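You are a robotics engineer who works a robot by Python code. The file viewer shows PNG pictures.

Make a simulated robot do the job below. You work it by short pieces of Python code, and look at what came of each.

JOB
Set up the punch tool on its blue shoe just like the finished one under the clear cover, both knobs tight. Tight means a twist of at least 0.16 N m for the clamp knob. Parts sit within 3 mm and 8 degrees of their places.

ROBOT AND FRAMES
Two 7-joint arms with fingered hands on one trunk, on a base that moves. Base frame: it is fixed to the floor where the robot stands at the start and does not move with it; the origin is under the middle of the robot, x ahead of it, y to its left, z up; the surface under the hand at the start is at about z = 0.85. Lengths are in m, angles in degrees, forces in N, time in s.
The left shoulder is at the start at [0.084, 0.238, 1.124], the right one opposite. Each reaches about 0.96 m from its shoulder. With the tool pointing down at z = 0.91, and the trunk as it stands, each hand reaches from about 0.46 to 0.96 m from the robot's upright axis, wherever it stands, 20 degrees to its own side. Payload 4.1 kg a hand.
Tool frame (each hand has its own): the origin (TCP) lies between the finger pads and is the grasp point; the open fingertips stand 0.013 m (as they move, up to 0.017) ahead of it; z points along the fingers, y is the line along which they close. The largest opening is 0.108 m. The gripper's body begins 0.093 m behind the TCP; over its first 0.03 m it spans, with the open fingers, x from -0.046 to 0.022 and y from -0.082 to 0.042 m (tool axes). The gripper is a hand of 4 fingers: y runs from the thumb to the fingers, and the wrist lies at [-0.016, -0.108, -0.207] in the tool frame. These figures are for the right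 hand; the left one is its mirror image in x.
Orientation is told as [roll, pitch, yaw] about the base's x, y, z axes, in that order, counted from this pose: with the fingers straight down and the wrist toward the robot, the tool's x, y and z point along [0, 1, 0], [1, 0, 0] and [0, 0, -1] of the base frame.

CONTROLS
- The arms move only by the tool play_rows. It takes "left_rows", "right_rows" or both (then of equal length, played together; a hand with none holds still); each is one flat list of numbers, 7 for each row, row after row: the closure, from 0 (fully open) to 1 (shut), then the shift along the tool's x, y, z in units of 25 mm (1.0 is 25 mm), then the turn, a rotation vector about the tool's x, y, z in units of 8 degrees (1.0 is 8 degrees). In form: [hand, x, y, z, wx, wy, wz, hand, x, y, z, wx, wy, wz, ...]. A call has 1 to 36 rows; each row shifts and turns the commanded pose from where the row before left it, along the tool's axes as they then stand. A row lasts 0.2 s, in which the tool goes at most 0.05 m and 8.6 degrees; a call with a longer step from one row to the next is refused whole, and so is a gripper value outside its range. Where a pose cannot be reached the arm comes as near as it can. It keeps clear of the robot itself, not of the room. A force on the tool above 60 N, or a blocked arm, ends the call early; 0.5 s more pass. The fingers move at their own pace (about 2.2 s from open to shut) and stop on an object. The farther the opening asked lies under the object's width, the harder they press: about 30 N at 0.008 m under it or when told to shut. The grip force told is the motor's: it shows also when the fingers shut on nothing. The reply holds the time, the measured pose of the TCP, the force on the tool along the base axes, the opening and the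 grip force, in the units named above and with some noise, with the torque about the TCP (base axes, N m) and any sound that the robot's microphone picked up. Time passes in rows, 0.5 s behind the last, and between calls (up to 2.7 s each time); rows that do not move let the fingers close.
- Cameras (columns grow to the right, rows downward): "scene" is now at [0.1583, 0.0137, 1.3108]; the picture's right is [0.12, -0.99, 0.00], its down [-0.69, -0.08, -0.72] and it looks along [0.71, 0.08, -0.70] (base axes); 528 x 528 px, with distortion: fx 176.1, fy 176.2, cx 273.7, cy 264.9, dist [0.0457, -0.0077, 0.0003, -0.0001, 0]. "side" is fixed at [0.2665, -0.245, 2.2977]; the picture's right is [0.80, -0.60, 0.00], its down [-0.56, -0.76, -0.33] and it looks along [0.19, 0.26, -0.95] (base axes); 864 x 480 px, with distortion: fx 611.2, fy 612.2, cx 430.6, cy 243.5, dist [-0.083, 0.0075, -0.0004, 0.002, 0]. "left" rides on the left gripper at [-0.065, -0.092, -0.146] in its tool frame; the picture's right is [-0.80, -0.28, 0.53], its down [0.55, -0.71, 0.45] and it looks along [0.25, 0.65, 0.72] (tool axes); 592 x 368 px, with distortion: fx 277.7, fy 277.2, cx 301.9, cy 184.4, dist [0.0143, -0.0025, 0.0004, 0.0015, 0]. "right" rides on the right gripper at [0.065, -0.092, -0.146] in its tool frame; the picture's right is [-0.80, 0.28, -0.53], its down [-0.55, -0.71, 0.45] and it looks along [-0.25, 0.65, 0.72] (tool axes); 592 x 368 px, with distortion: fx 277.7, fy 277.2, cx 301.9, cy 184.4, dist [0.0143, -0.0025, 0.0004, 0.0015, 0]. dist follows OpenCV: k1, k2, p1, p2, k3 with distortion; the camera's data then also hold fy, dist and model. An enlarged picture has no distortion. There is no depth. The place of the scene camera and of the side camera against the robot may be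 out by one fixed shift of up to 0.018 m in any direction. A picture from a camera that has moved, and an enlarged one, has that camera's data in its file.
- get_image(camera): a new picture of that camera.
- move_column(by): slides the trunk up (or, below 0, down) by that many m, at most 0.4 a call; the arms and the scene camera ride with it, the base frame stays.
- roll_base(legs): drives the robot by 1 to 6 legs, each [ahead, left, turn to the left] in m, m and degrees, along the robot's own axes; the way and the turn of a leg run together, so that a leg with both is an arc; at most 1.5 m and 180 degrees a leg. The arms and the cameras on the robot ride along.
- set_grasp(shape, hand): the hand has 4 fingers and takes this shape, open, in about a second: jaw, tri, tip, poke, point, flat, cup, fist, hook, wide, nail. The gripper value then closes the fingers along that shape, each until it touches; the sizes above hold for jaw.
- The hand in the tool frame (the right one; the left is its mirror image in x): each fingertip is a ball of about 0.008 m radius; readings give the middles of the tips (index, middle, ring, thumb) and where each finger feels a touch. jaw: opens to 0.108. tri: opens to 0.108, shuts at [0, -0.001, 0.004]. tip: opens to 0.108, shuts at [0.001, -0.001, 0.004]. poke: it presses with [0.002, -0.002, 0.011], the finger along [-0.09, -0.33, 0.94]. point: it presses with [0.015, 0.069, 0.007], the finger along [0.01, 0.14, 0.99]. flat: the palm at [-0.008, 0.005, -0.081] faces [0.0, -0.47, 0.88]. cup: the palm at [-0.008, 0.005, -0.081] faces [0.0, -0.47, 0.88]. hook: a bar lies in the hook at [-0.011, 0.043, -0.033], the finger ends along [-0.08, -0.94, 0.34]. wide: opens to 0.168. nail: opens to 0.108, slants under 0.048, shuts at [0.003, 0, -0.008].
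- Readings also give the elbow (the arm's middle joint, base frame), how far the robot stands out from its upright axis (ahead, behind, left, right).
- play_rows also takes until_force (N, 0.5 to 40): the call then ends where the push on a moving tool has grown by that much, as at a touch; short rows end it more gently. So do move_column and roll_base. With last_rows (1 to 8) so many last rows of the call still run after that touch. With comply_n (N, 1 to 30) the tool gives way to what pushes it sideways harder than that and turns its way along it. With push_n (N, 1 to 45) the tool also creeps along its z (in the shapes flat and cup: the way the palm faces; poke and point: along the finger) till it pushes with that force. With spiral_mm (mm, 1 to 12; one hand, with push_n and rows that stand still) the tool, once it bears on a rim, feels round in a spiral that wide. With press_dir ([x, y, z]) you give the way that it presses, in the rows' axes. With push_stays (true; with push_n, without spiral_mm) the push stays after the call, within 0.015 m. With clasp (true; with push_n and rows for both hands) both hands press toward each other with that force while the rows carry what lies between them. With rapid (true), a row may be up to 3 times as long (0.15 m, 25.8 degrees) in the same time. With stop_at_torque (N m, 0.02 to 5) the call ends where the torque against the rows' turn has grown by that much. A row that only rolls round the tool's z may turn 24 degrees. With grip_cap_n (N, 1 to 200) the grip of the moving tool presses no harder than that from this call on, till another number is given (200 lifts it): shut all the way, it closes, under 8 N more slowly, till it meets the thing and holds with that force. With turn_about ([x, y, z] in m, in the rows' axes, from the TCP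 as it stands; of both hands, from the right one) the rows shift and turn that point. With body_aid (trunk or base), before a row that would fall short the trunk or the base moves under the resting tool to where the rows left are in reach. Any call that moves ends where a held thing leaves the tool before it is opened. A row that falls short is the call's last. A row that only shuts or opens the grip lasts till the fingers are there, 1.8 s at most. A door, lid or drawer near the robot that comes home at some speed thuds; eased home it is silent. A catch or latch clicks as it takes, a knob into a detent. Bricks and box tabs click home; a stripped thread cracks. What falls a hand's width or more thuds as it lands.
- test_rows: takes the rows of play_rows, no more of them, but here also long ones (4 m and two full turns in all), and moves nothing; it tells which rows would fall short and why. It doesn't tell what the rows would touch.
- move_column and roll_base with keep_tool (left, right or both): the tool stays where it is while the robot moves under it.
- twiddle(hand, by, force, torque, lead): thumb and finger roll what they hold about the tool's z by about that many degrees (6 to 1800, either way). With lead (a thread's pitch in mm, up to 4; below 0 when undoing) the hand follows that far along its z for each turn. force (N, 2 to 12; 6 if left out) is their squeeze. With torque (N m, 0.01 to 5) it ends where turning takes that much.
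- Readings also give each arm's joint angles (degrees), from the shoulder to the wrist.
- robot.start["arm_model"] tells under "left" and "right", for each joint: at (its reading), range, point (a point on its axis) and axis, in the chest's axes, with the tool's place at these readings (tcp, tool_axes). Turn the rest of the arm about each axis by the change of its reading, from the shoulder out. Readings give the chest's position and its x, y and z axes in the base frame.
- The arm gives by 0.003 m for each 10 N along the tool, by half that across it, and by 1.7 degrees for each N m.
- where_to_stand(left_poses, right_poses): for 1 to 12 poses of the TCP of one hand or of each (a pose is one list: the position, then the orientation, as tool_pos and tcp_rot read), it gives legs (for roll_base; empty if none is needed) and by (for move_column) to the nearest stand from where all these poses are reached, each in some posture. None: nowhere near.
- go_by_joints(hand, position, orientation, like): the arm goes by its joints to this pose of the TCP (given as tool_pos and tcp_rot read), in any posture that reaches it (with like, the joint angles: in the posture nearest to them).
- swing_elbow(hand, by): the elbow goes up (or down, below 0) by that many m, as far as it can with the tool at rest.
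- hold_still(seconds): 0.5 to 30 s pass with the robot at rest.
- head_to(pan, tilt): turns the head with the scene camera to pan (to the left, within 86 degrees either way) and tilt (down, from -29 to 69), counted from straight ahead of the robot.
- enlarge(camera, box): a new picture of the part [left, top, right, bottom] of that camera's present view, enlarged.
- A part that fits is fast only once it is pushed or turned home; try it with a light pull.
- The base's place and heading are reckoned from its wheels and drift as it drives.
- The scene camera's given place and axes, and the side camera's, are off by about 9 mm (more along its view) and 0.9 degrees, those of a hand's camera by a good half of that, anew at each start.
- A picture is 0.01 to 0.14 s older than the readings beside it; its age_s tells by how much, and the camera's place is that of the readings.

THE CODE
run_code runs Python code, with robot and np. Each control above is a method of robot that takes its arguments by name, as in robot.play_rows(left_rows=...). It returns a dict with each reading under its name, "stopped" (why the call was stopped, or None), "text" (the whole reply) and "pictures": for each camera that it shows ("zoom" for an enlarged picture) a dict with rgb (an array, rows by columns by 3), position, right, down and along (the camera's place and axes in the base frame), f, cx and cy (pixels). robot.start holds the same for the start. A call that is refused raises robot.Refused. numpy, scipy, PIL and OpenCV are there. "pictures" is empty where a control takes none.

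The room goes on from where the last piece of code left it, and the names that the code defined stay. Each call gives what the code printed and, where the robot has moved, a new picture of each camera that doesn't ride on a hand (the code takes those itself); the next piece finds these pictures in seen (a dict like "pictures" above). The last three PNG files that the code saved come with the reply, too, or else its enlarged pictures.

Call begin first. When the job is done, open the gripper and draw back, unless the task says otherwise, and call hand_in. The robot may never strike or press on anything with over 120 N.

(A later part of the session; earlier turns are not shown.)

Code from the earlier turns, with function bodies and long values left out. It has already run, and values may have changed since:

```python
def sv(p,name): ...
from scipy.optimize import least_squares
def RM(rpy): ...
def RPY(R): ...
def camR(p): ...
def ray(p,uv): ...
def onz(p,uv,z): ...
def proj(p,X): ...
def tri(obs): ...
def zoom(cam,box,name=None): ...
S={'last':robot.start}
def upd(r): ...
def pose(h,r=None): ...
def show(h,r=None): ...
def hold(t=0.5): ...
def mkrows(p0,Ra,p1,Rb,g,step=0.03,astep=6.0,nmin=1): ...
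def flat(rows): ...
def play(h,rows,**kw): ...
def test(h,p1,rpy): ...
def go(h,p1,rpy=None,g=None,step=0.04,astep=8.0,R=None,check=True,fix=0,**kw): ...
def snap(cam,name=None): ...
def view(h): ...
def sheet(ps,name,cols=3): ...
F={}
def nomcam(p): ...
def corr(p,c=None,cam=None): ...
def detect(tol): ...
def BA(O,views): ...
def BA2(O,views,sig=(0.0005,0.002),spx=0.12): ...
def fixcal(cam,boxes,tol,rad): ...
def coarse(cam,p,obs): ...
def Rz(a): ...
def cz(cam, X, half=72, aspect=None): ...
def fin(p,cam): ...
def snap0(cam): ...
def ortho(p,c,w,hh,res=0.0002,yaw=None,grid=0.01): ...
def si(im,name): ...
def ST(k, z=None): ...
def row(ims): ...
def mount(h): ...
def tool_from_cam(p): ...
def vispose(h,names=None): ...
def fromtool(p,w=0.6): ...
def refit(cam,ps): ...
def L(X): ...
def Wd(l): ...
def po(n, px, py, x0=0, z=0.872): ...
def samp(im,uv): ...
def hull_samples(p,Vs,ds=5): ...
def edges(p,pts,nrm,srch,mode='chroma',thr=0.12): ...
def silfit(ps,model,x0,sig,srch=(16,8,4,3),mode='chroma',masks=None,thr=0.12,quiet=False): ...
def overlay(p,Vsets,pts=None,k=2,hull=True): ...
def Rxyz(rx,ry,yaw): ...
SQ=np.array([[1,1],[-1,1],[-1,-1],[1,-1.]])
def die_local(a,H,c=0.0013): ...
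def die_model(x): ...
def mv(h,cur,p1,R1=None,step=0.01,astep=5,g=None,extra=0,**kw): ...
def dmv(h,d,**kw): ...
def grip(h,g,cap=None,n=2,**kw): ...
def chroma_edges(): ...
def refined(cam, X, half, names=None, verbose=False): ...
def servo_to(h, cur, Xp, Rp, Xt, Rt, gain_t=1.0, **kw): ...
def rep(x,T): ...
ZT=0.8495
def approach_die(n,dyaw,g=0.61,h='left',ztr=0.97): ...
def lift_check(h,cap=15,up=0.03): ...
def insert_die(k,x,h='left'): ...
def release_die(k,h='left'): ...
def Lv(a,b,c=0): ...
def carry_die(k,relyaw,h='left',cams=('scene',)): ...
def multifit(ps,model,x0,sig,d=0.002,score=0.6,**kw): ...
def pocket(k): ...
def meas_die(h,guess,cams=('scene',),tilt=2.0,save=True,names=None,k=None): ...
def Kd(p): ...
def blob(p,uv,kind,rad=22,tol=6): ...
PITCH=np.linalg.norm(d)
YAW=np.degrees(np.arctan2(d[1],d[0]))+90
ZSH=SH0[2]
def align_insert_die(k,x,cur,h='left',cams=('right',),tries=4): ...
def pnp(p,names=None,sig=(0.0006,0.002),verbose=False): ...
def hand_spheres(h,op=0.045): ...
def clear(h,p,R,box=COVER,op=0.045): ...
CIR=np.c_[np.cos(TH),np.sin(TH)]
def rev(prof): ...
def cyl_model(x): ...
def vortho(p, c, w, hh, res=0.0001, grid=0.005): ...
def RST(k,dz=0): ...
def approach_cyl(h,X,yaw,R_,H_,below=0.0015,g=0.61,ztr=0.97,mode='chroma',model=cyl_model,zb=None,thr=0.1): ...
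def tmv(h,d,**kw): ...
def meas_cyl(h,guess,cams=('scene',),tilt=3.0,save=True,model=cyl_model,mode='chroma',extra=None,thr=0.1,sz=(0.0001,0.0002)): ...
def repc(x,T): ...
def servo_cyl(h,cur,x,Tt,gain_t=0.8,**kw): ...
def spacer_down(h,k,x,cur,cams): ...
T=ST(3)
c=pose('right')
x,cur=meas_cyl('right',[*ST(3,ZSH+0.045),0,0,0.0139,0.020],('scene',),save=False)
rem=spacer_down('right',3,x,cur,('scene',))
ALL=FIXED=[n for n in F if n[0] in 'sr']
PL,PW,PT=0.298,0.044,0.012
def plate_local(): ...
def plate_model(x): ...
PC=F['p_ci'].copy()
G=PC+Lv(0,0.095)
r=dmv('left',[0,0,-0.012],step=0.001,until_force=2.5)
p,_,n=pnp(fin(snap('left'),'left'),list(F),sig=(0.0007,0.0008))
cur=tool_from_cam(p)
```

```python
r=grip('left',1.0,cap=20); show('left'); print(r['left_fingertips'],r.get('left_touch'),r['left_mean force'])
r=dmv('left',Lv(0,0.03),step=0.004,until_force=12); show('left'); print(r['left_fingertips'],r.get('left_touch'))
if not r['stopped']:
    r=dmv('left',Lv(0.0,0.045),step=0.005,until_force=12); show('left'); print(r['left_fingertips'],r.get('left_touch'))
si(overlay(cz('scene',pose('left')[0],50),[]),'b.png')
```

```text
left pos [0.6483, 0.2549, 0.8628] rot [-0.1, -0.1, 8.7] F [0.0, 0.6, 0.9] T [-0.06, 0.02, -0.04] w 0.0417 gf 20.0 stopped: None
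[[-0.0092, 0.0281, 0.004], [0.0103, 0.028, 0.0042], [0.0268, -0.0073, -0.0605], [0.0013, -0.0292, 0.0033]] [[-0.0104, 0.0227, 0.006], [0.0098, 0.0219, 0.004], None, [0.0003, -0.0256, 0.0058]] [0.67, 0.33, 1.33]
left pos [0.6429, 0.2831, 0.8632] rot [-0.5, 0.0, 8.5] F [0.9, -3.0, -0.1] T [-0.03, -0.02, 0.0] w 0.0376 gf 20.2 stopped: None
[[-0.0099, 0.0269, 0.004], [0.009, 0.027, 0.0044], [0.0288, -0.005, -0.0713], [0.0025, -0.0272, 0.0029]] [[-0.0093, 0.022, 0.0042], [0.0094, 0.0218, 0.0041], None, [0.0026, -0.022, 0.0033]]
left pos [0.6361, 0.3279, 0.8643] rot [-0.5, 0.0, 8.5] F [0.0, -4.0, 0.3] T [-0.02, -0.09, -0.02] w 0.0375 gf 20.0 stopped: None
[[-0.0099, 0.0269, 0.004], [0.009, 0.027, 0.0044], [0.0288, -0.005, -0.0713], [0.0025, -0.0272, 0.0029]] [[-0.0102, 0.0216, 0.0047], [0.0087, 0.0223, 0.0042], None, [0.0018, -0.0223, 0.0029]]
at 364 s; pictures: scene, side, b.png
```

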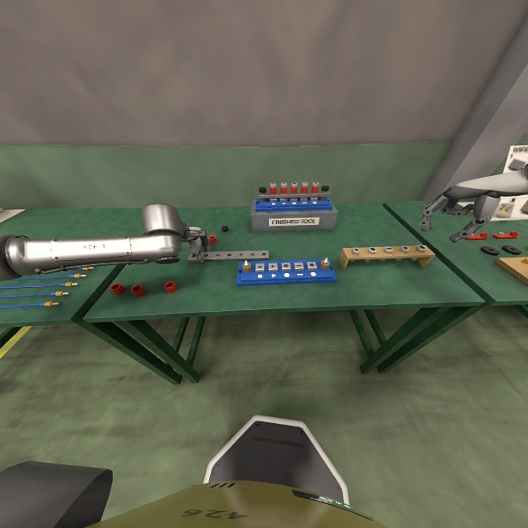

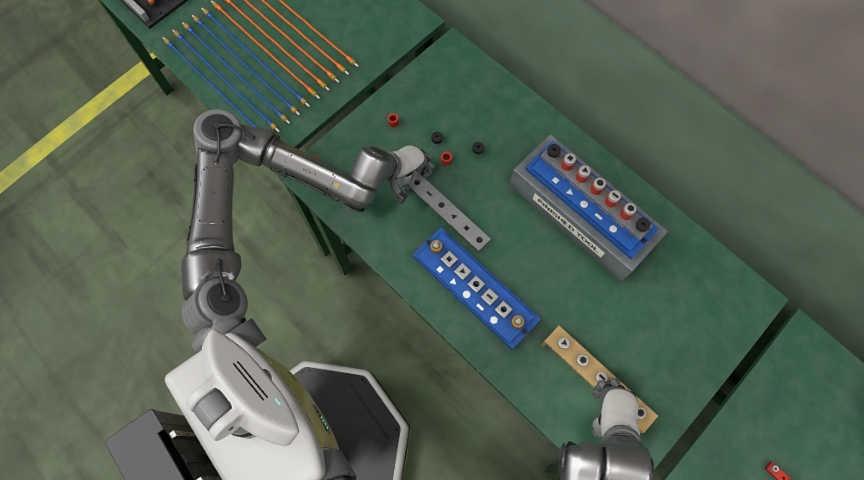

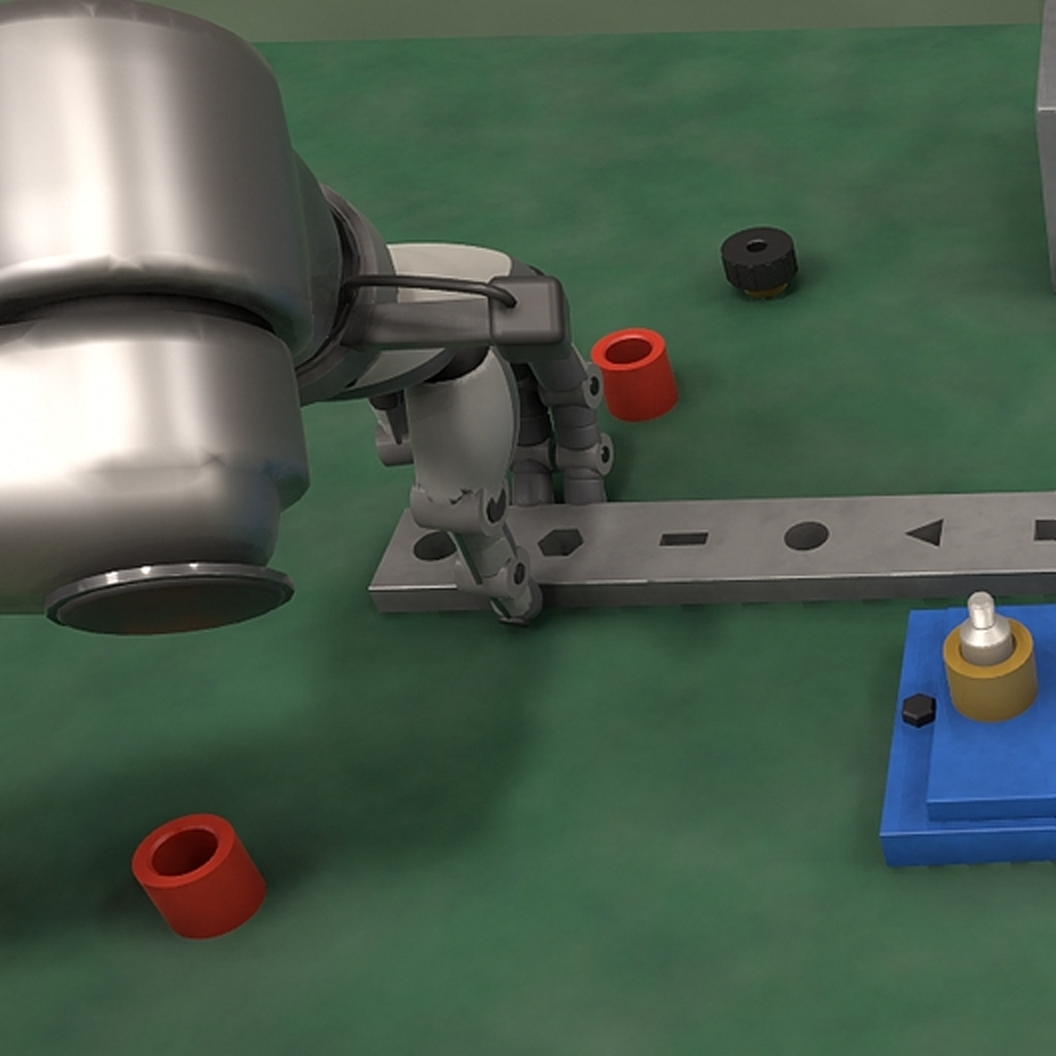

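```python
grip('left',0.46,n=3); dmv('left',[0,0,0.04],step=0.015)
def silfit2(ps,parts,x0,sig,srch=(16,8,4,3),thr=0.08,quiet=False,ds=5):
    x0=np.array(x0,float);sig=np.array(sig,float);x=x0.copy();fr=sig>0
    for sr in srch:
        D=[]
        for j,p in enumerate(ps):
            for i,(Vs,mode) in enumerate(parts(x)):
                if ((Vs-p['position'])@camR(p)[:,2]).min()<0.03: continue
                uv=proj(p,Vs); H_,W_=p['rgb'].shape[:2]
                if uv[:,0].max()<0 or uv[:,0].min()>W_ or uv[:,1].max()<0 or uv[:,1].min()>H_: continue
                hs=hull_samples(p,Vs,ds); a,b,t,n=hs[:,0].astype(int),hs[:,1].astype(int),hs[:,2:3],hs[:,3:5]
                pts=uv[a]*(1-t)+uv[b]*t
                m=(pts[:,0]>5)&(pts[:,0]<W_-5)&(pts[:,1]>5)&(pts[:,1]<H_-5)
                if not m.any(): continue
                a,b,t,n,pts=a[m],b[m],t[m],n[m],pts[m]
                off,ok=edges(p,pts,n,sr,mode,thr)
                if ok.any(): D.append((j,i,a[ok],b[ok],t[ok],n[ok],(pts+off[:,None]*n)[ok]))
        fs=max(0.5,sr/6)
        def res(y,raw=False):
            xx=x0.copy();xx[fr]=x0[fr]+y*sig[fr];PV=parts(xx);e=[]
            for j,i,a,b,t,n,q in D:
                uv=proj(ps[j],PV[i][0]);e.append(((uv[a]*(1-t)+uv[b]*t-q)*n).sum(1))
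            e=np.concatenate(e)
            if raw: return e
            return np.r_[np.sign(e)*np.sqrt(np.log1p((e/fs)**2)),y]
        s=least_squares(res,(x-x0)[fr]/sig[fr]); x=x0.copy(); x[fr]=x0[fr]+s.x*sig[fr]
    e=res(s.x,True); S['fite']=e
    S['pts']=[np.vstack([d[6] for d in D if d[0]==j]+[np.zeros((0,2))]) for j in range(len(ps))]
    if not quiet: print('fit n',[len(q) for q in S['pts']],'inl',(np.abs(e)<1).sum(),'med',np.median(np.abs(e)).round(2))
    return x
def ngon(n,r,a0): a=np.radians(a0)+np.arange(n)*2*np.pi/n; return np.c_[np.cos(a),np.sin(a)]*r
# hole outlines in the finished attitude (X' ahead, Y' left), by station
HOLE={-3:CIR*0.0082,-2:SQ*0.0057,-1:ngon(3,0.0088,-90),0:CIR*0.0078,1:SQ*[0.0032,0.0083],2:ngon(6,0.0084,90),3:CIR*0.0082}
def plate_parts(x):
    Rm=Rxyz(x[4],x[5],x[3]); out=[(plate_local()@Rm.T+x[:3],'chroma')]
    for k,o in HOLE.items(): out.append((np.c_[o+[0,-k*PITCH],np.full(len(o),PT)]@Rm.T+x[:3],'dark'))
    return out
def showfit(ps,parts,x,names='abc'):
    for p,q,nm in zip(ps,S['pts'],names):
        si(overlay(p,[v for v,_ in parts(x) if ((v-p['position'])@camR(p)[:,2]).min()>0.03],q,k=2 if p['h']!='side' else 1),nm+'.png')
PC2=PC+Lv(0,0.073)
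go('left',PC2+[0,0,0.05],[0,0,YAW]); hold()
ps_=[refined('left',PC2+Lv(0,-0.03,0.01),160,ALL),refined('scene',PC2,70,ALL)]
xp=silfit2(ps_,plate_parts,[*PC2,YAW+180,0,0],[.004,.004,.001,2,0,0],srch=(16,10,6,4,3)); print(xp,L(xp[:3])); showfit(ps_,plate_parts,xp)
```

```text
fit n [275, 187] inl 381 med 0.51
[  0.6513   0.233    0.8477 187.7697   0.       0.    ] [0.0967 0.2075 0.8477]
at 368 s; pictures: scene, side, a.png, b.png
```

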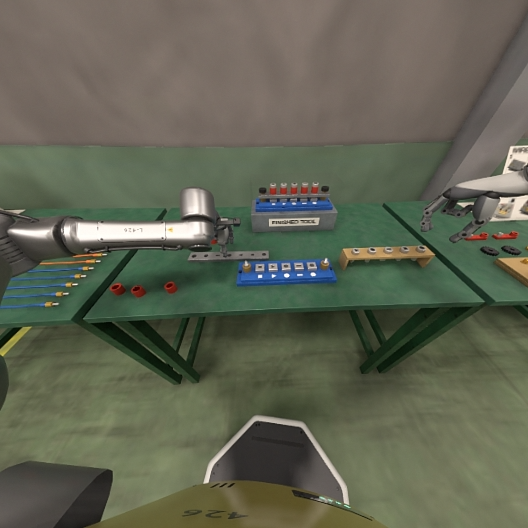

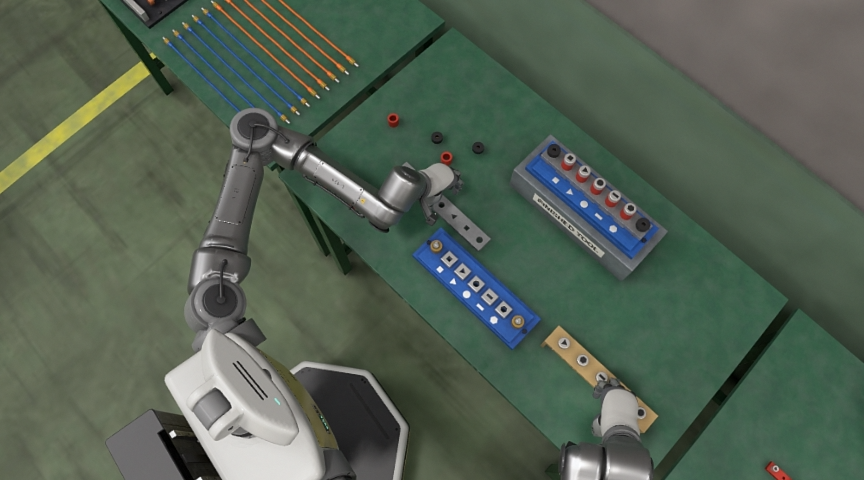

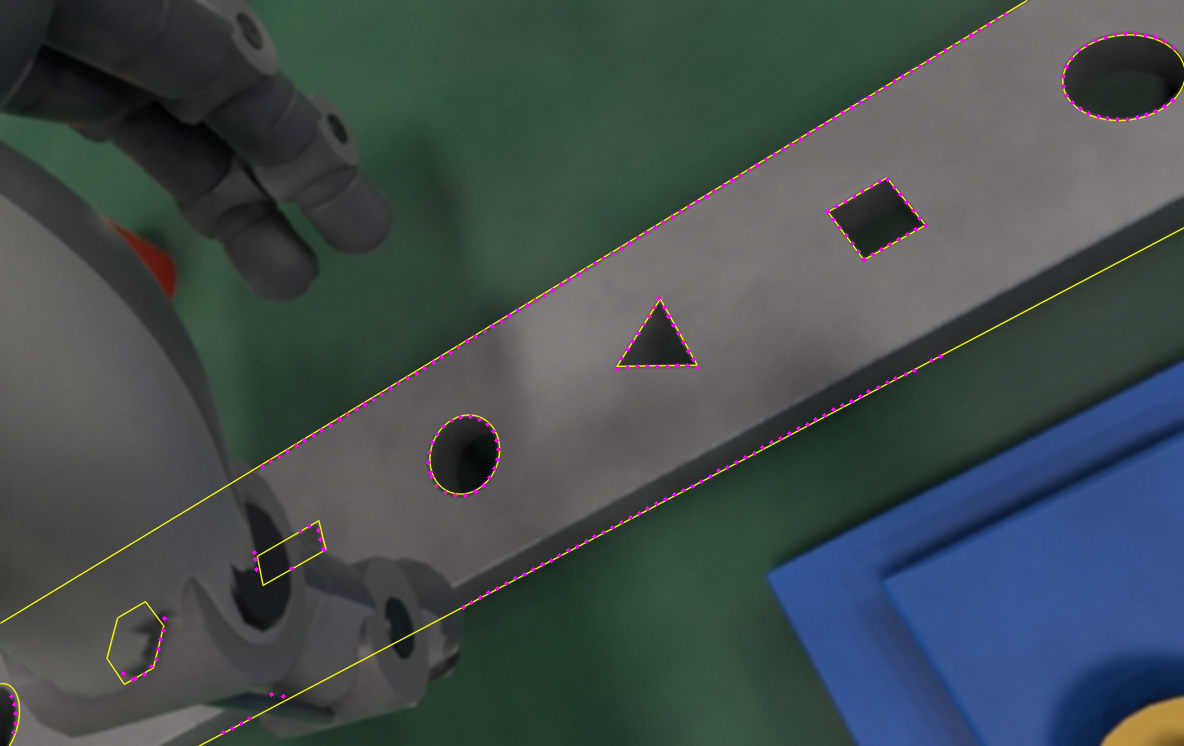

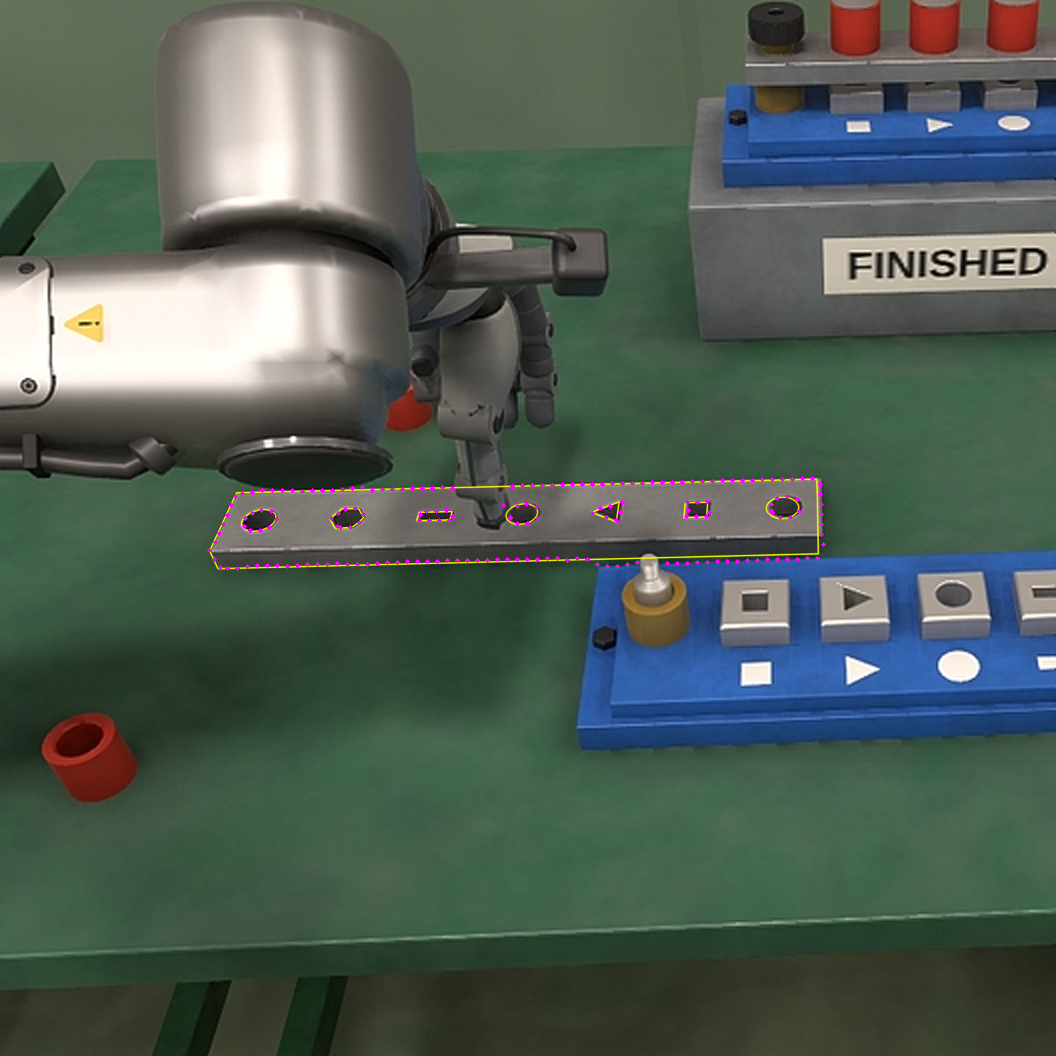

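```python
def plate_grab(h,xp,dyaw,cap=30):
    yaw=(xp[3]+dyaw+180)%360-180
    for zt in [0.876,0.8675]:
        p=refined(h,xp[:3]+[0,0,0.012]+pose(h)[1]@[-0.03 if h=='left' else 0.03,0,0],160,ALL); cur=tool_from_cam(p)
        xp=silfit2([p],plate_parts,[xp[0],xp[1],ZT,xp[3],0,0],[.004,.004,.001,2,0,0],srch=(16,10,6,4,3)); print(xp)
        yaw=(xp[3]+dyaw+180)%360-180; Rg=RM([0,0,yaw])
        com=xp[:3]+Rz(xp[3])@[0,0.0004,0]
        r=mv(h,cur,com+[0,0,zt-ZT]-Rg@[0.0008 if h=='left' else -0.0008,0,0],Rg,step=0.004,until_force=4)
        if r['stopped']: raise RuntimeError(r['stopped'])
    r=dmv(h,[0,0,-0.008],step=0.001,until_force=3); show(h)
    r=grip(h,1.0,cap=cap,n=3); r=hold(1); show(h); print(r.get(h+'_touch'),r[h+'_mean force'])
    return xp
def plate_meas(h,guess,cams=('scene',),save=True,srch=(16,10,6,4,3)):
    g=np.array(guess,float)
    ps_=[refined(h,g[:3]+[0,0,0.012]+pose(h)[1]@[-0.04 if h=='left' else 0.04,0,0],190,ALL)]+[refined(c,g[:3],70 if c=='scene' else 150,ALL) for c in cams]
    y=silfit2(ps_[:1],plate_parts,g,[.003,.003,.002,2,3,3],srch=srch,quiet=True)
    y=silfit2(ps_,plate_parts,y,[.003,.003,.003,2,3,3],srch=(8,6,4,3))
    if save: showfit(ps_,plate_parts,y)
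    cur=tool_from_cam(ps_[0]); print('plate',y,'top centre in tool',(cur[1].T@(y[:3]+Rxyz(y[4],y[5],y[3])@[0,0,PT]-cur[0])*1000).round(1))
    return y,cur
xp=plate_grab('left',xp,180)
dmv('left',[0,0,0.008],step=0.002); r=hold(1); show('left'); print(r.get('left_touch'),r['left_mean force'])
y,cur=plate_meas('left',xp+[0,0,0.006,0,0,0])
```

```text
fit n [275] inl 241 med 0.47
[  0.6513   0.2331   0.8474 187.8229   0.       0.    ]
fit n [236] inl 184 med 0.21
[  0.6512   0.2322   0.8464 187.9666   0.       0.    ]
left pos [0.6503, 0.2335, 0.8633] rot [0.2, -0.3, 7.6] F [-0.1, 0.3, -0.2] T [-0.01, -0.02, -0.01] w 0.0588 gf 0.0 stopped: stopped in row 6 (left hand): the force on the tool changed by as much as was asked; the commanded pose now lies on the row's line, as far along as the tool got
left pos [0.6503, 0.2334, 0.8634] rot [0.2, -0.3, 7.6] F [0.5, -1.2, 0.3] T [0.0, 0.03, -0.06] w 0.0346 gf 30.2 stopped: None
[[-0.0088, 0.021, 0.0039], [0.0106, 0.0212, 0.004], None, [0.0016, -0.0237, 0.0033]] [0.02, -0.09, -0.05]
left pos [0.6518, 0.2329, 0.8657] rot [0.2, -0.3, 7.6] F [-0.4, 0.6, -10.8] T [0.0, -0.02, 0.03] w 0.0328 gf 29.7 stopped: None
[[-0.0085, 0.021, 0.0036], [0.01, 0.021, 0.0034], None, [0.0015, -0.0235, 0.0036]] [-0.14, 0.24, -10.96]
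fit n [247, 129] inl 237 med 0.43
plate [  0.6507   0.2321   0.8508 188.126   -1.1322  -1.2691] top centre in tool [-0.4 -0.2  3.2]
at 377 s; pictures: scene, side, a.png, b.png
```

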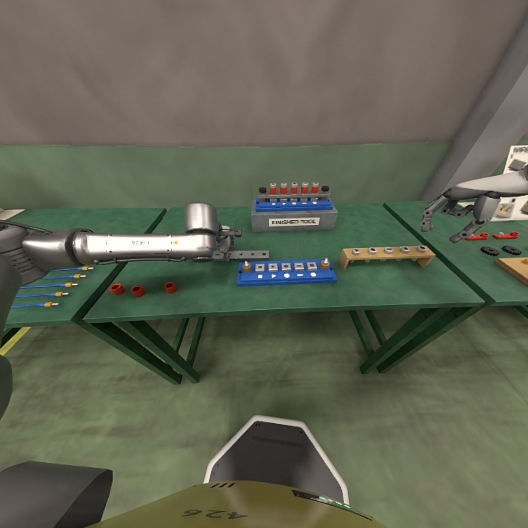

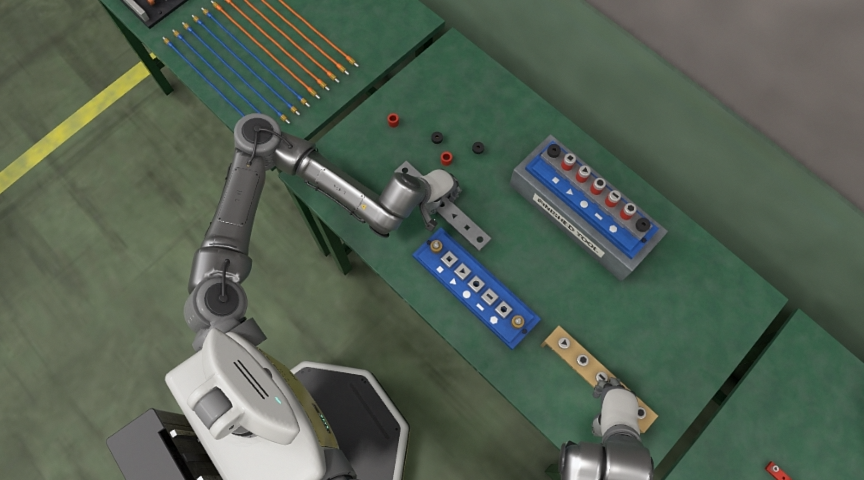

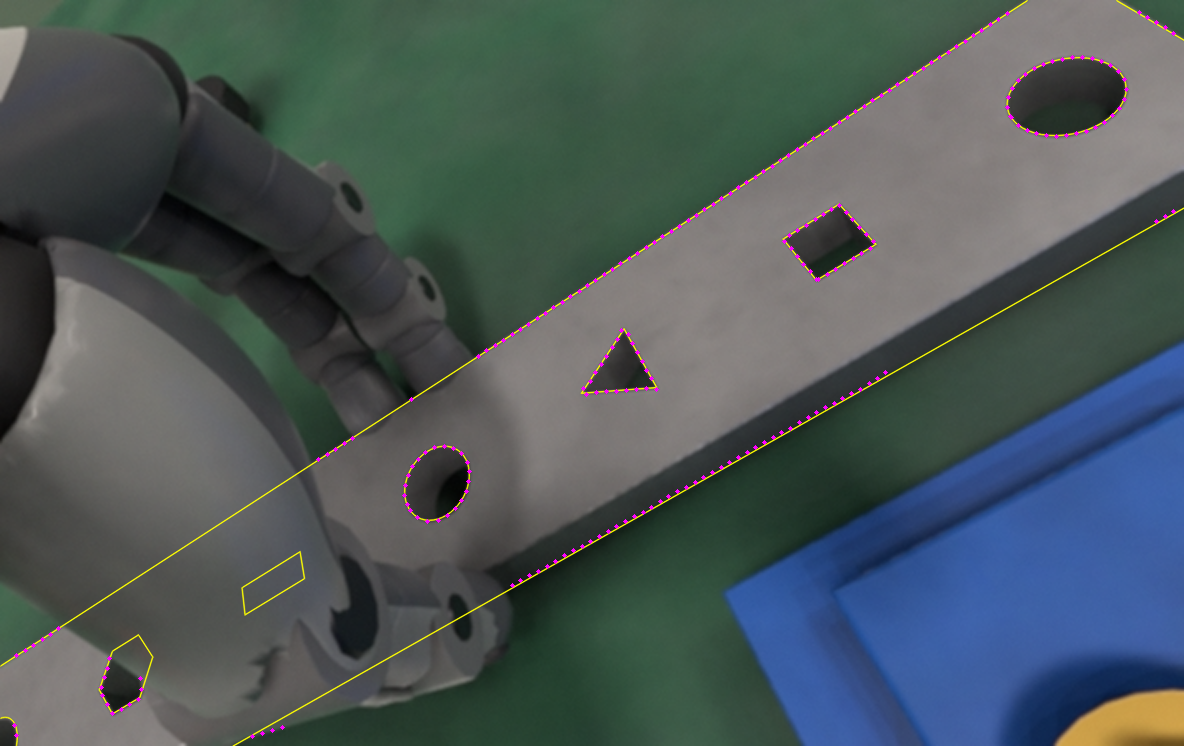

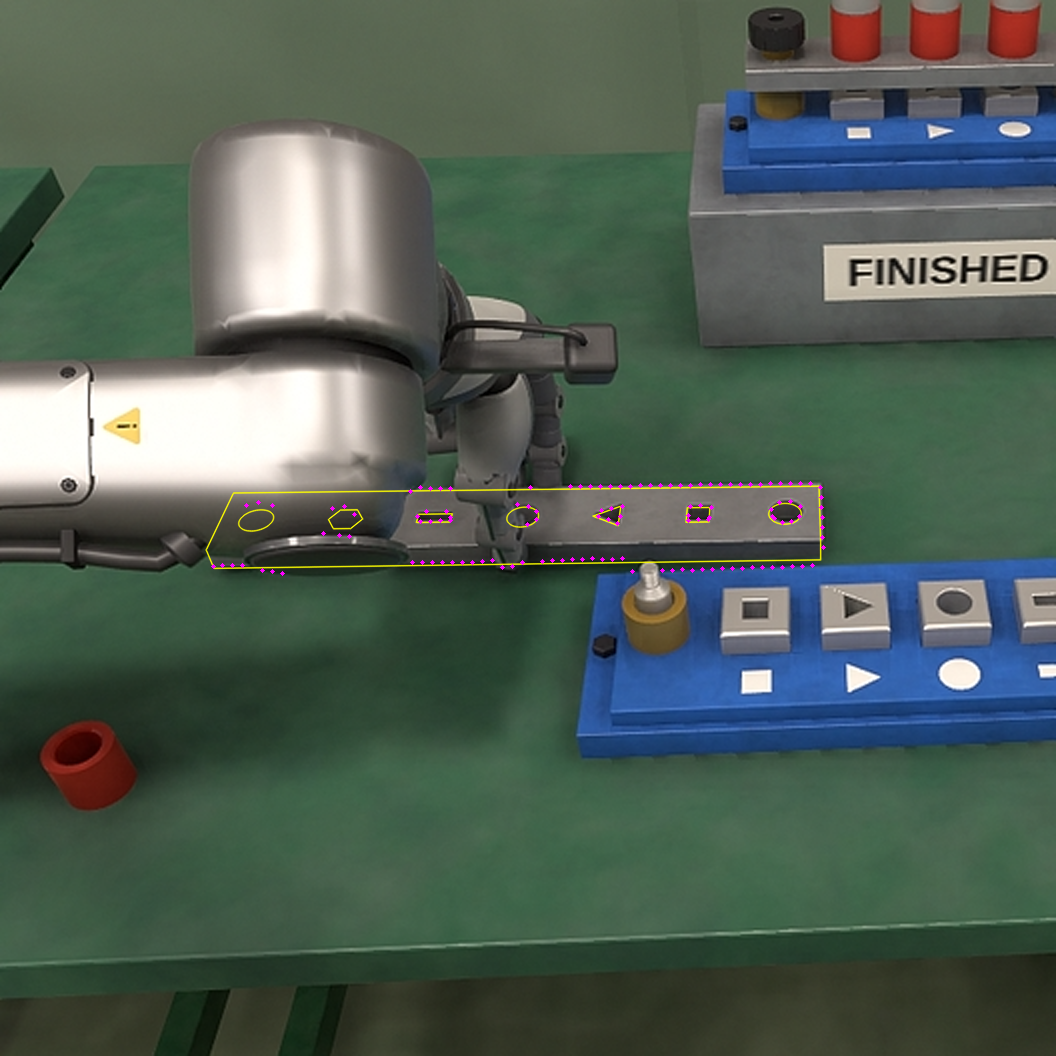

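```python
def hole_parts(x): return plate_parts(x)[1:6]
def inhand(h,g,parts=hole_parts):
    p=refined(h,g[:3]+[0,0,0.012]+pose(h)[1]@[-0.04 if h=='left' else 0.04,0,0],190,ALL); cur=tool_from_cam(p)
    y=silfit2([p],parts,g,[.005,.005,.005,3,3,3],srch=(10,6,4,3),ds=3)
    print(S['pnp_'+h],y,'top centre in tool',(cur[1].T@(y[:3]+Rxyz(y[4],y[5],y[3])@[0,0,PT]-cur[0])*1000).round(2),cur[0]); return y,p
def hole_parts(x): return plate_parts(x)[1:5]
y,p=inhand('left',y,hole_parts)
dmv('left',[0,0,0.005],step=0.002); y[2]+=0.005
for i in range(3):
    r=hold(3); print(r.get('left_touch'),r['left_mean force'],r['left_gripper_width'],r['left_gripper_force'])
    y,p=inhand('left',y,hole_parts)
si(overlay(cz('left',pose('left')[0],70),[]),'a.png')
```

```text
fit n [168] inl 167 med 0.08
[] [  0.6507   0.2321   0.8509 188.1807  -1.1796  -0.6567] top centre in tool [-0.4  -0.39  3.11] [0.6512 0.2323 0.866 ]
[[-0.0091, 0.0212, 0.0041], [0.0098, 0.0204, 0.0037], None, [0.0018, -0.0233, 0.0026]] [-0.05, -0.01, -11.18] 0.0324 30.1
fit n [168] inl 168 med 0.1
[] [  0.6511   0.2321   0.8606 187.7846  -0.8566  -0.5428] top centre in tool [-0.48 -0.46  3.18] [0.6516 0.2325 0.8758]
[[-0.01, 0.0207, 0.0037], [0.0104, 0.0212, 0.0039], None, [0.0021, -0.0234, 0.0028]] [-0.02, 0.12, -10.96] 0.0326 29.5
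fit n [168] inl 167 med 0.1
[] [  0.6511   0.2321   0.8605 187.6002  -1.1897  -0.6633] top centre in tool [-0.6  -0.42  3.23] [0.6516 0.2325 0.8758]
[[-0.0098, 0.0209, 0.0045], [0.0084, 0.0207, 0.0035], None, [0.0019, -0.0234, 0.0029]] [-0.15, 0.02, -11.07] 0.0324 30.1
fit n [171] inl 171 med 0.11
[] [  0.6511   0.2316   0.8605 186.6474  -1.1464  -0.6641] top centre in tool [-1.02 -0.49  3.23] [0.6516 0.2325 0.8758]
at 388 s; pictures: scene, side, a.png
```

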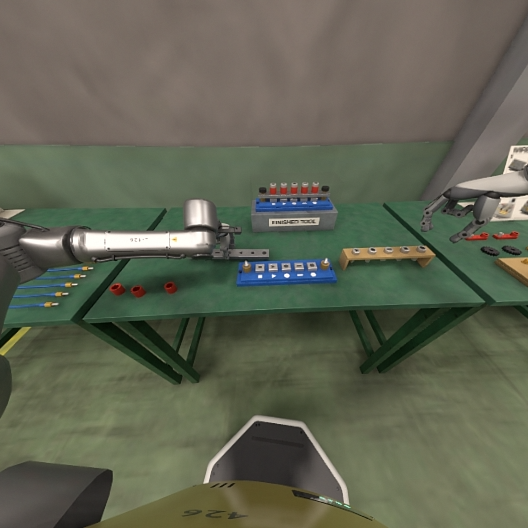

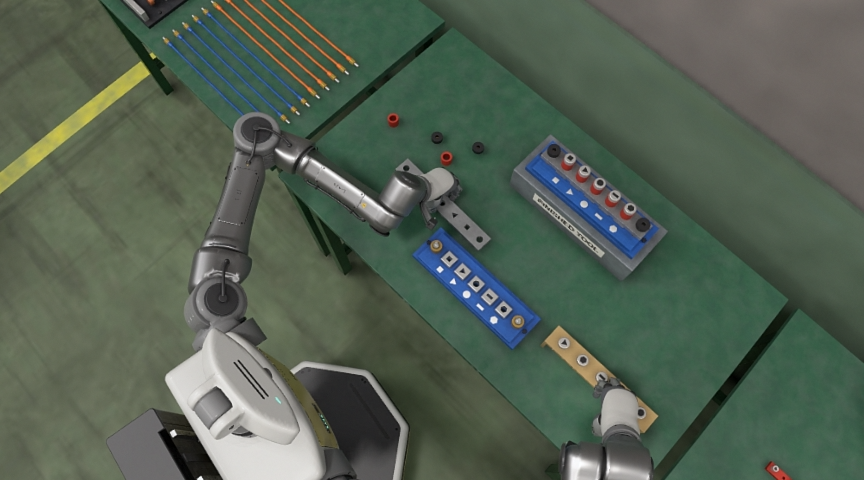

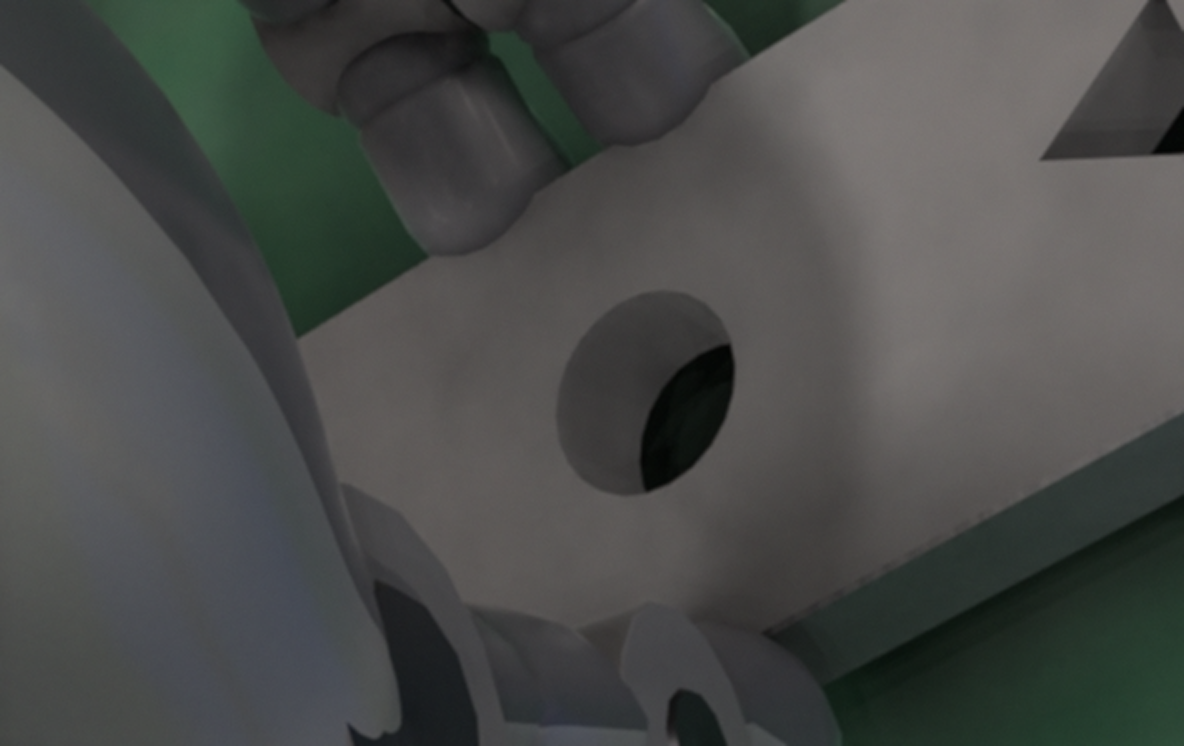

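```python
c=pose('left'); Rn=Rz(68)@c[1]
rows=mkrows(c[0],c[1],c[0],Rn,1.0,0.01,2.5)
t=robot.test_rows(left_rows=flat(rows))['text']; print(t.split('\n')[0], clear('left',c[0],Rn))
if t.startswith('every'):
    r=play('left',rows); show('left'); print(r.get('left_touch'),r['left_elbow'])
    y[3]+=68; y,p=inhand('left',y,hole_parts)
    r=dmv('left',[0,0,-0.008],step=0.002); show('left')
    r=dmv('left',[0,0,-0.012],step=0.001,until_force=10.5); r=hold(1); show('left'); print(r['left_mean force'])
```

```text
every row is in reach (np.float64(0.1073), 25)
left pos [0.6508, 0.2331, 0.8758] rot [0.6, -0.2, 75.9] F [-0.3, -0.2, -10.7] T [0.03, 0.02, 0.01] w 0.0324 gf 29.8 stopped: None
[[-0.0106, 0.0203, 0.0041], [0.0084, 0.0208, 0.0041], None, [0.0016, -0.0225, 0.003]] [0.4277, 0.4162, 1.1655]
fit n [160] inl 158 med 0.11
[] [  0.6511   0.2324   0.8601 255.2576  -2.2988  -0.8705] top centre in tool [-0.9  -0.54  3.58] [0.6509 0.2332 0.8757]
left pos [0.6516, 0.2326, 0.868] rot [0.6, -0.2, 75.9] F [-0.4, 0.3, -11.9] T [0.04, -0.01, -0.02] w 0.0324 gf 29.7 stopped: None
left pos [0.6515, 0.2329, 0.8641] rot [0.6, -0.2, 75.9] F [-1.7, -0.2, -7.2] T [0.02, 0.0, 0.02] w 0.0326 gf 29.6 stopped: None
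[-0.29, -0.58, -7.39]
at 400 s; pictures: scene, side, 826_zoom.png
```

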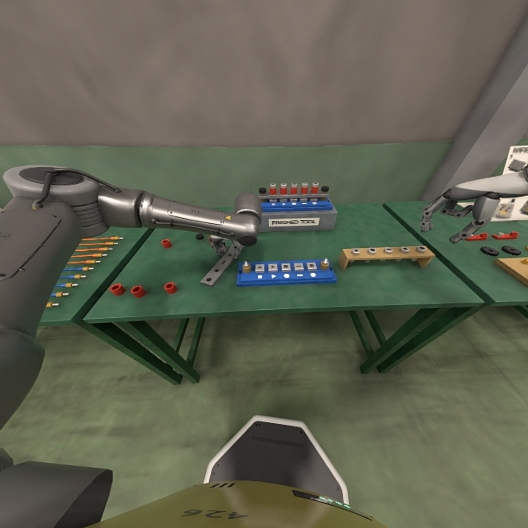

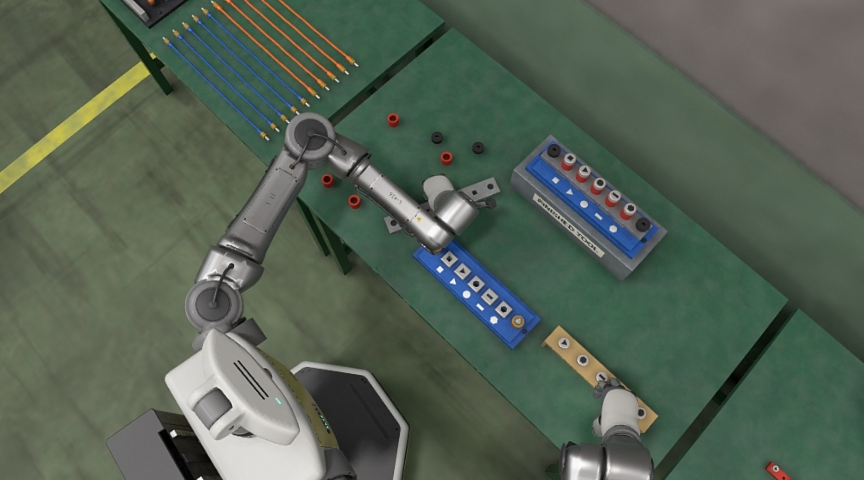

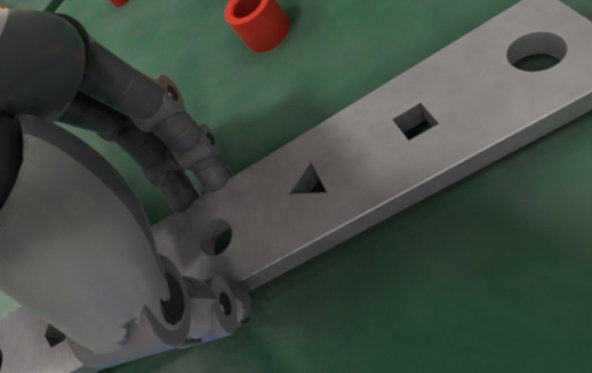

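```python
def unload(h,target=-1.0,maxn=6,st=0.0015):
    for i in range(maxn):
        f=hold(0.6)[h+'_mean force'][2]
        print('Fz',f,'z',pose(h)[0][2])
        if f>target: return True
        dmv(h,[0,0,-st],step=st)
    return False
if unload('left'):
    grip('left',0.46,n=3); show('left'); dmv('left',[0,0,0.05],step=0.012)
    p=cz('side',y[:3],100)
    g=np.array([y[0],y[1],ZT,y[3],0,0])
    go('left',[y[0],y[1],0.96],[0,0,75])
    go('left',[y[0],y[1],0.96],[0,0,-15]); go('left',[y[0],y[1],0.96],[0,0,y[3]-360]); hold()
    xp,cur=plate_meas('left',g,srch=(24,16,10,6,4,3))
```

```text
Fz -8.18 z 0.8641
Fz -4.22 z 0.8639
Fz -1.54 z 0.8637
Fz 0.97 z 0.8639
left pos [0.6512, 0.234, 0.865] rot [0.6, -0.2, 75.9] F [0.3, 0.4, -0.6] T [0.03, 0.02, -0.01] w 0.0582 gf 0.1 stopped: None
fit n [270, 177] inl 352 med 0.38
plate [  0.6522   0.2297   0.8499 255.0594   0.0343  -3.4203] top centre in tool [ 2.5  0.6 97.3]
at 416 s; pictures: scene, side, a.png, b.png
```

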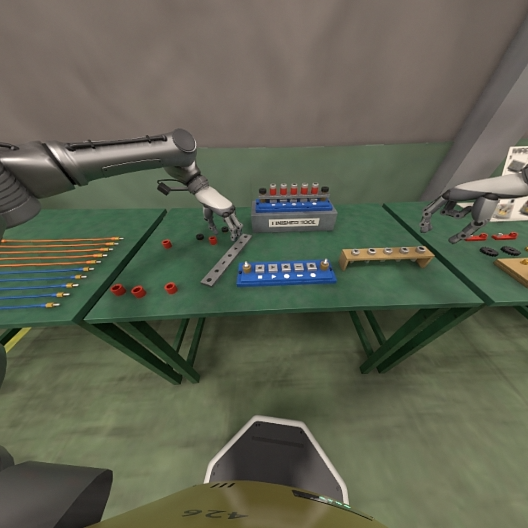

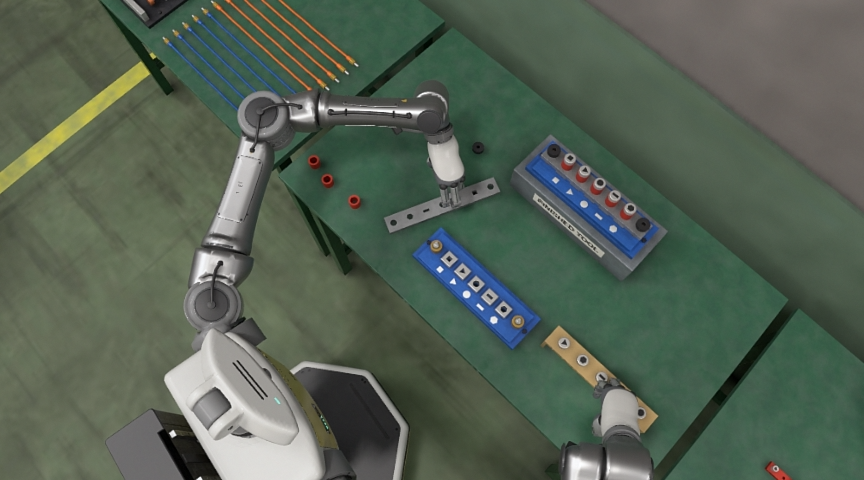

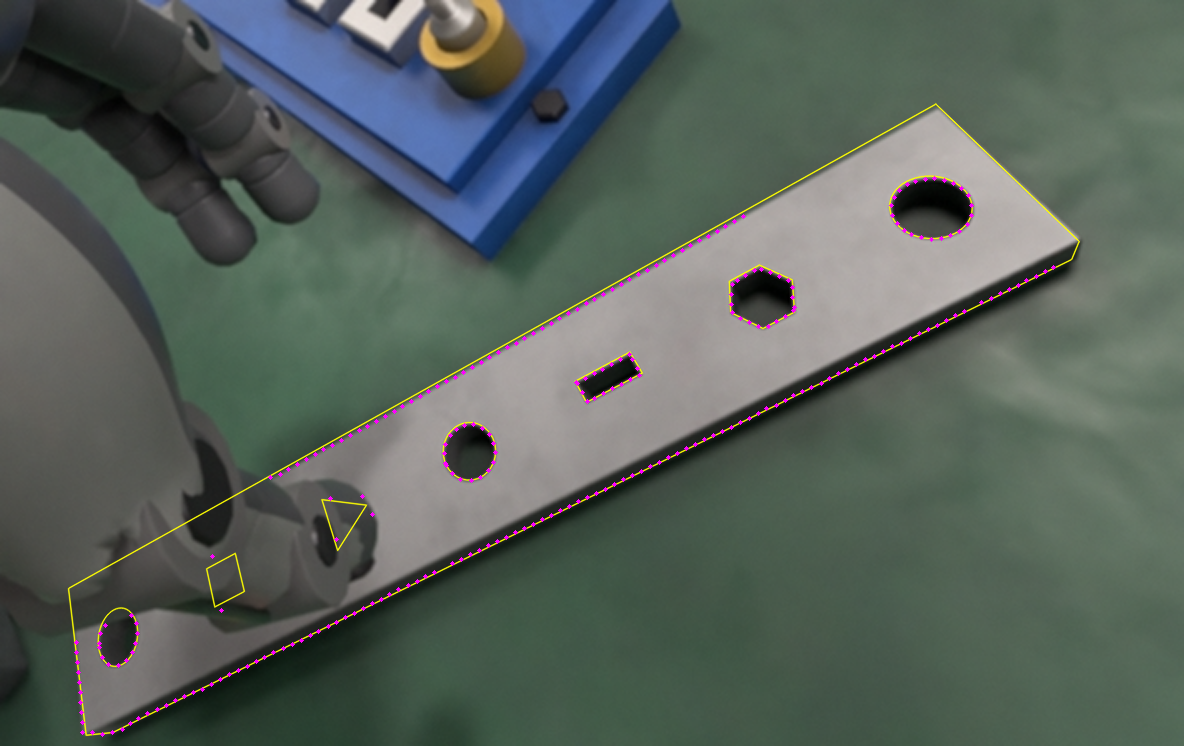

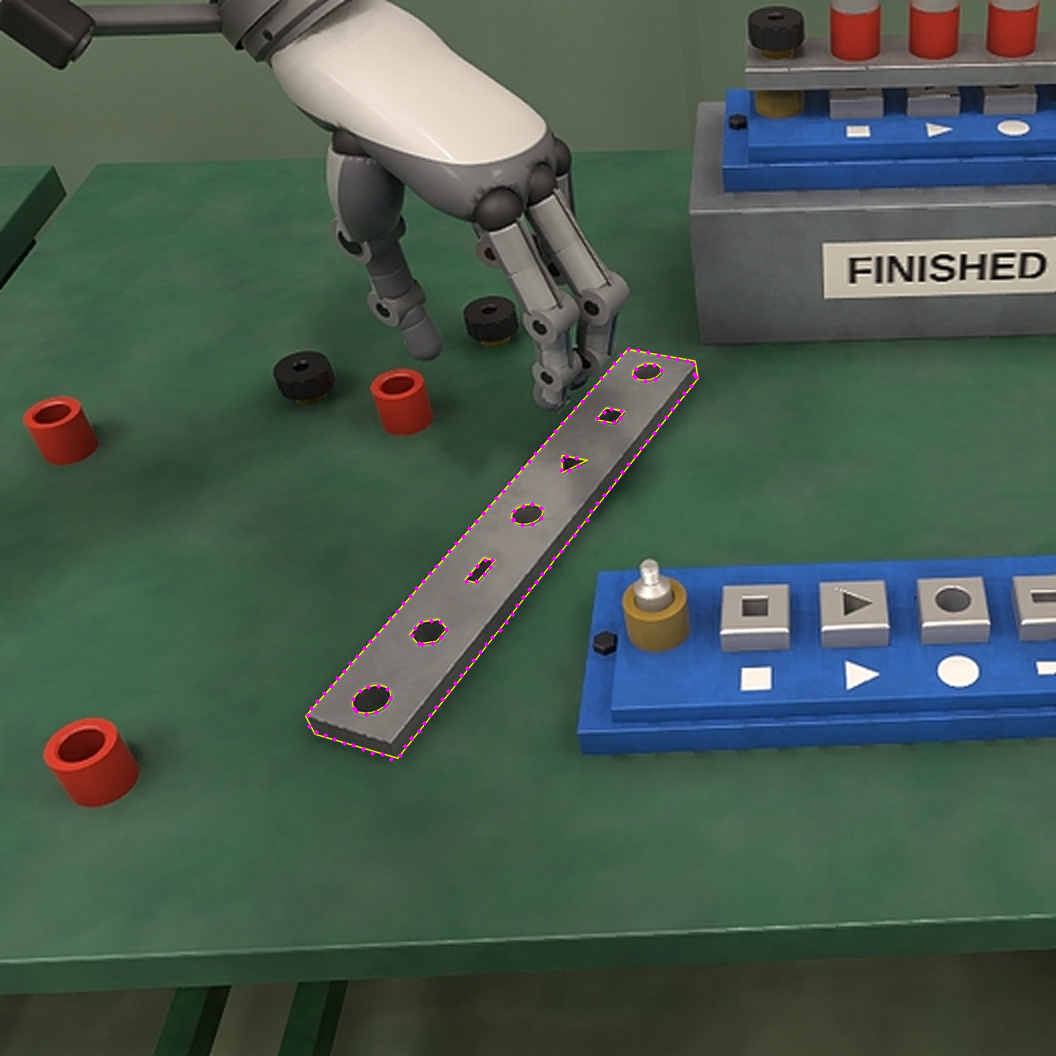

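```python
go('right',[0.62,-0.30,1.02],[0,0,70]); print(S['last']['right_elbow'])
def hole_parts_all(x): return plate_parts(x)[1:]
def hp2(x): return plate_parts(x)[4:8]
xp[4:6]=0; h='left'
go(h,[xp[0],xp[1],0.90],[0,0,xp[3]-360],step=0.015)
for zt in [0.878,0.869,0.8685,0.8685]:
    p=refined(h,xp[:3]+[0,0,0.012]+pose(h)[1]@[-0.04,0,0],190,ALL); cur=tool_from_cam(p)
    xp=silfit2([p],hp2,[xp[0],xp[1],ZT-0.001,xp[3],0,0],[.004,.004,.002,2,0,0],srch=(16,10,6,4,3),ds=3)
    com=xp[:3]+Rz(xp[3])@[0,0.0004,0]; ct=cur[1].T@(com-cur[0]); print(xp,'com in tool',ct*1000)
    if cur[0][2]<0.871 and abs(ct[0]-0.001)<0.0005 and abs(ct[1])<0.001: break
    Rg=RM([0,0,xp[3]-360])
    r=mv(h,cur,np.r_[com[:2],zt]-Rg@[0.001,0,0],Rg,step=0.004,until_force=4)
    if r['stopped']: raise RuntimeError(r['stopped'])
r=dmv(h,[0,0,-0.009],step=0.001,until_force=3); show(h)
r=dmv(h,[0,0,-0.0015],step=0.001); r=hold(0.6); print(r['left_mean force'])
p=refined(h,xp[:3]+[0,0,0.012]+pose(h)[1]@[-0.04,0,0],190,ALL); cur=tool_from_cam(p)
xp=silfit2([p],hp2,xp,[.004,.004,.002,2,0,0],srch=(10,6,4,3),ds=3); com=xp[:3]+Rz(xp[3])@[0,0.0004,0]; print('com in tool',cur[1].T@(com-cur[0])*1000)
```

```text
[0.293, -0.5614, 1.1511]
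fit n [157] inl 156 med 0.3
[  0.6529   0.2299   0.8492 254.9106   0.       0.    ] com in tool [ 0.0484 -1.7032 49.7692]
fit n [165] inl 164 med 0.32
[  0.6517   0.2309   0.8488 255.025    0.       0.    ] com in tool [ 0.4769  0.9872 30.6   ]
fit n [172] inl 172 med 0.28
[  0.652    0.2301   0.8488 255.0043   0.       0.    ] com in tool [ 1.2726 -0.5055 20.5208]
left pos [0.6508, 0.2307, 0.8636] rot [0.0, -0.2, -104.8] F [0.2, 1.0, 0.8] T [0.0, -0.03, 0.0] w 0.0581 gf 0.1 stopped: stopped in row 10 (left hand): the force on the tool changed by as much as was asked; the commanded pose now lies on the row's line, as far along as the tool got
[0.76, 0.23, 2.2]
fit n [176] inl 176 med 0.29
com in tool [ 1.6011 -0.2419 14.0982]
at 426 s; pictures: scene, side, 862_zoom.png, 865_zoom.png, 870_zoom.png
```

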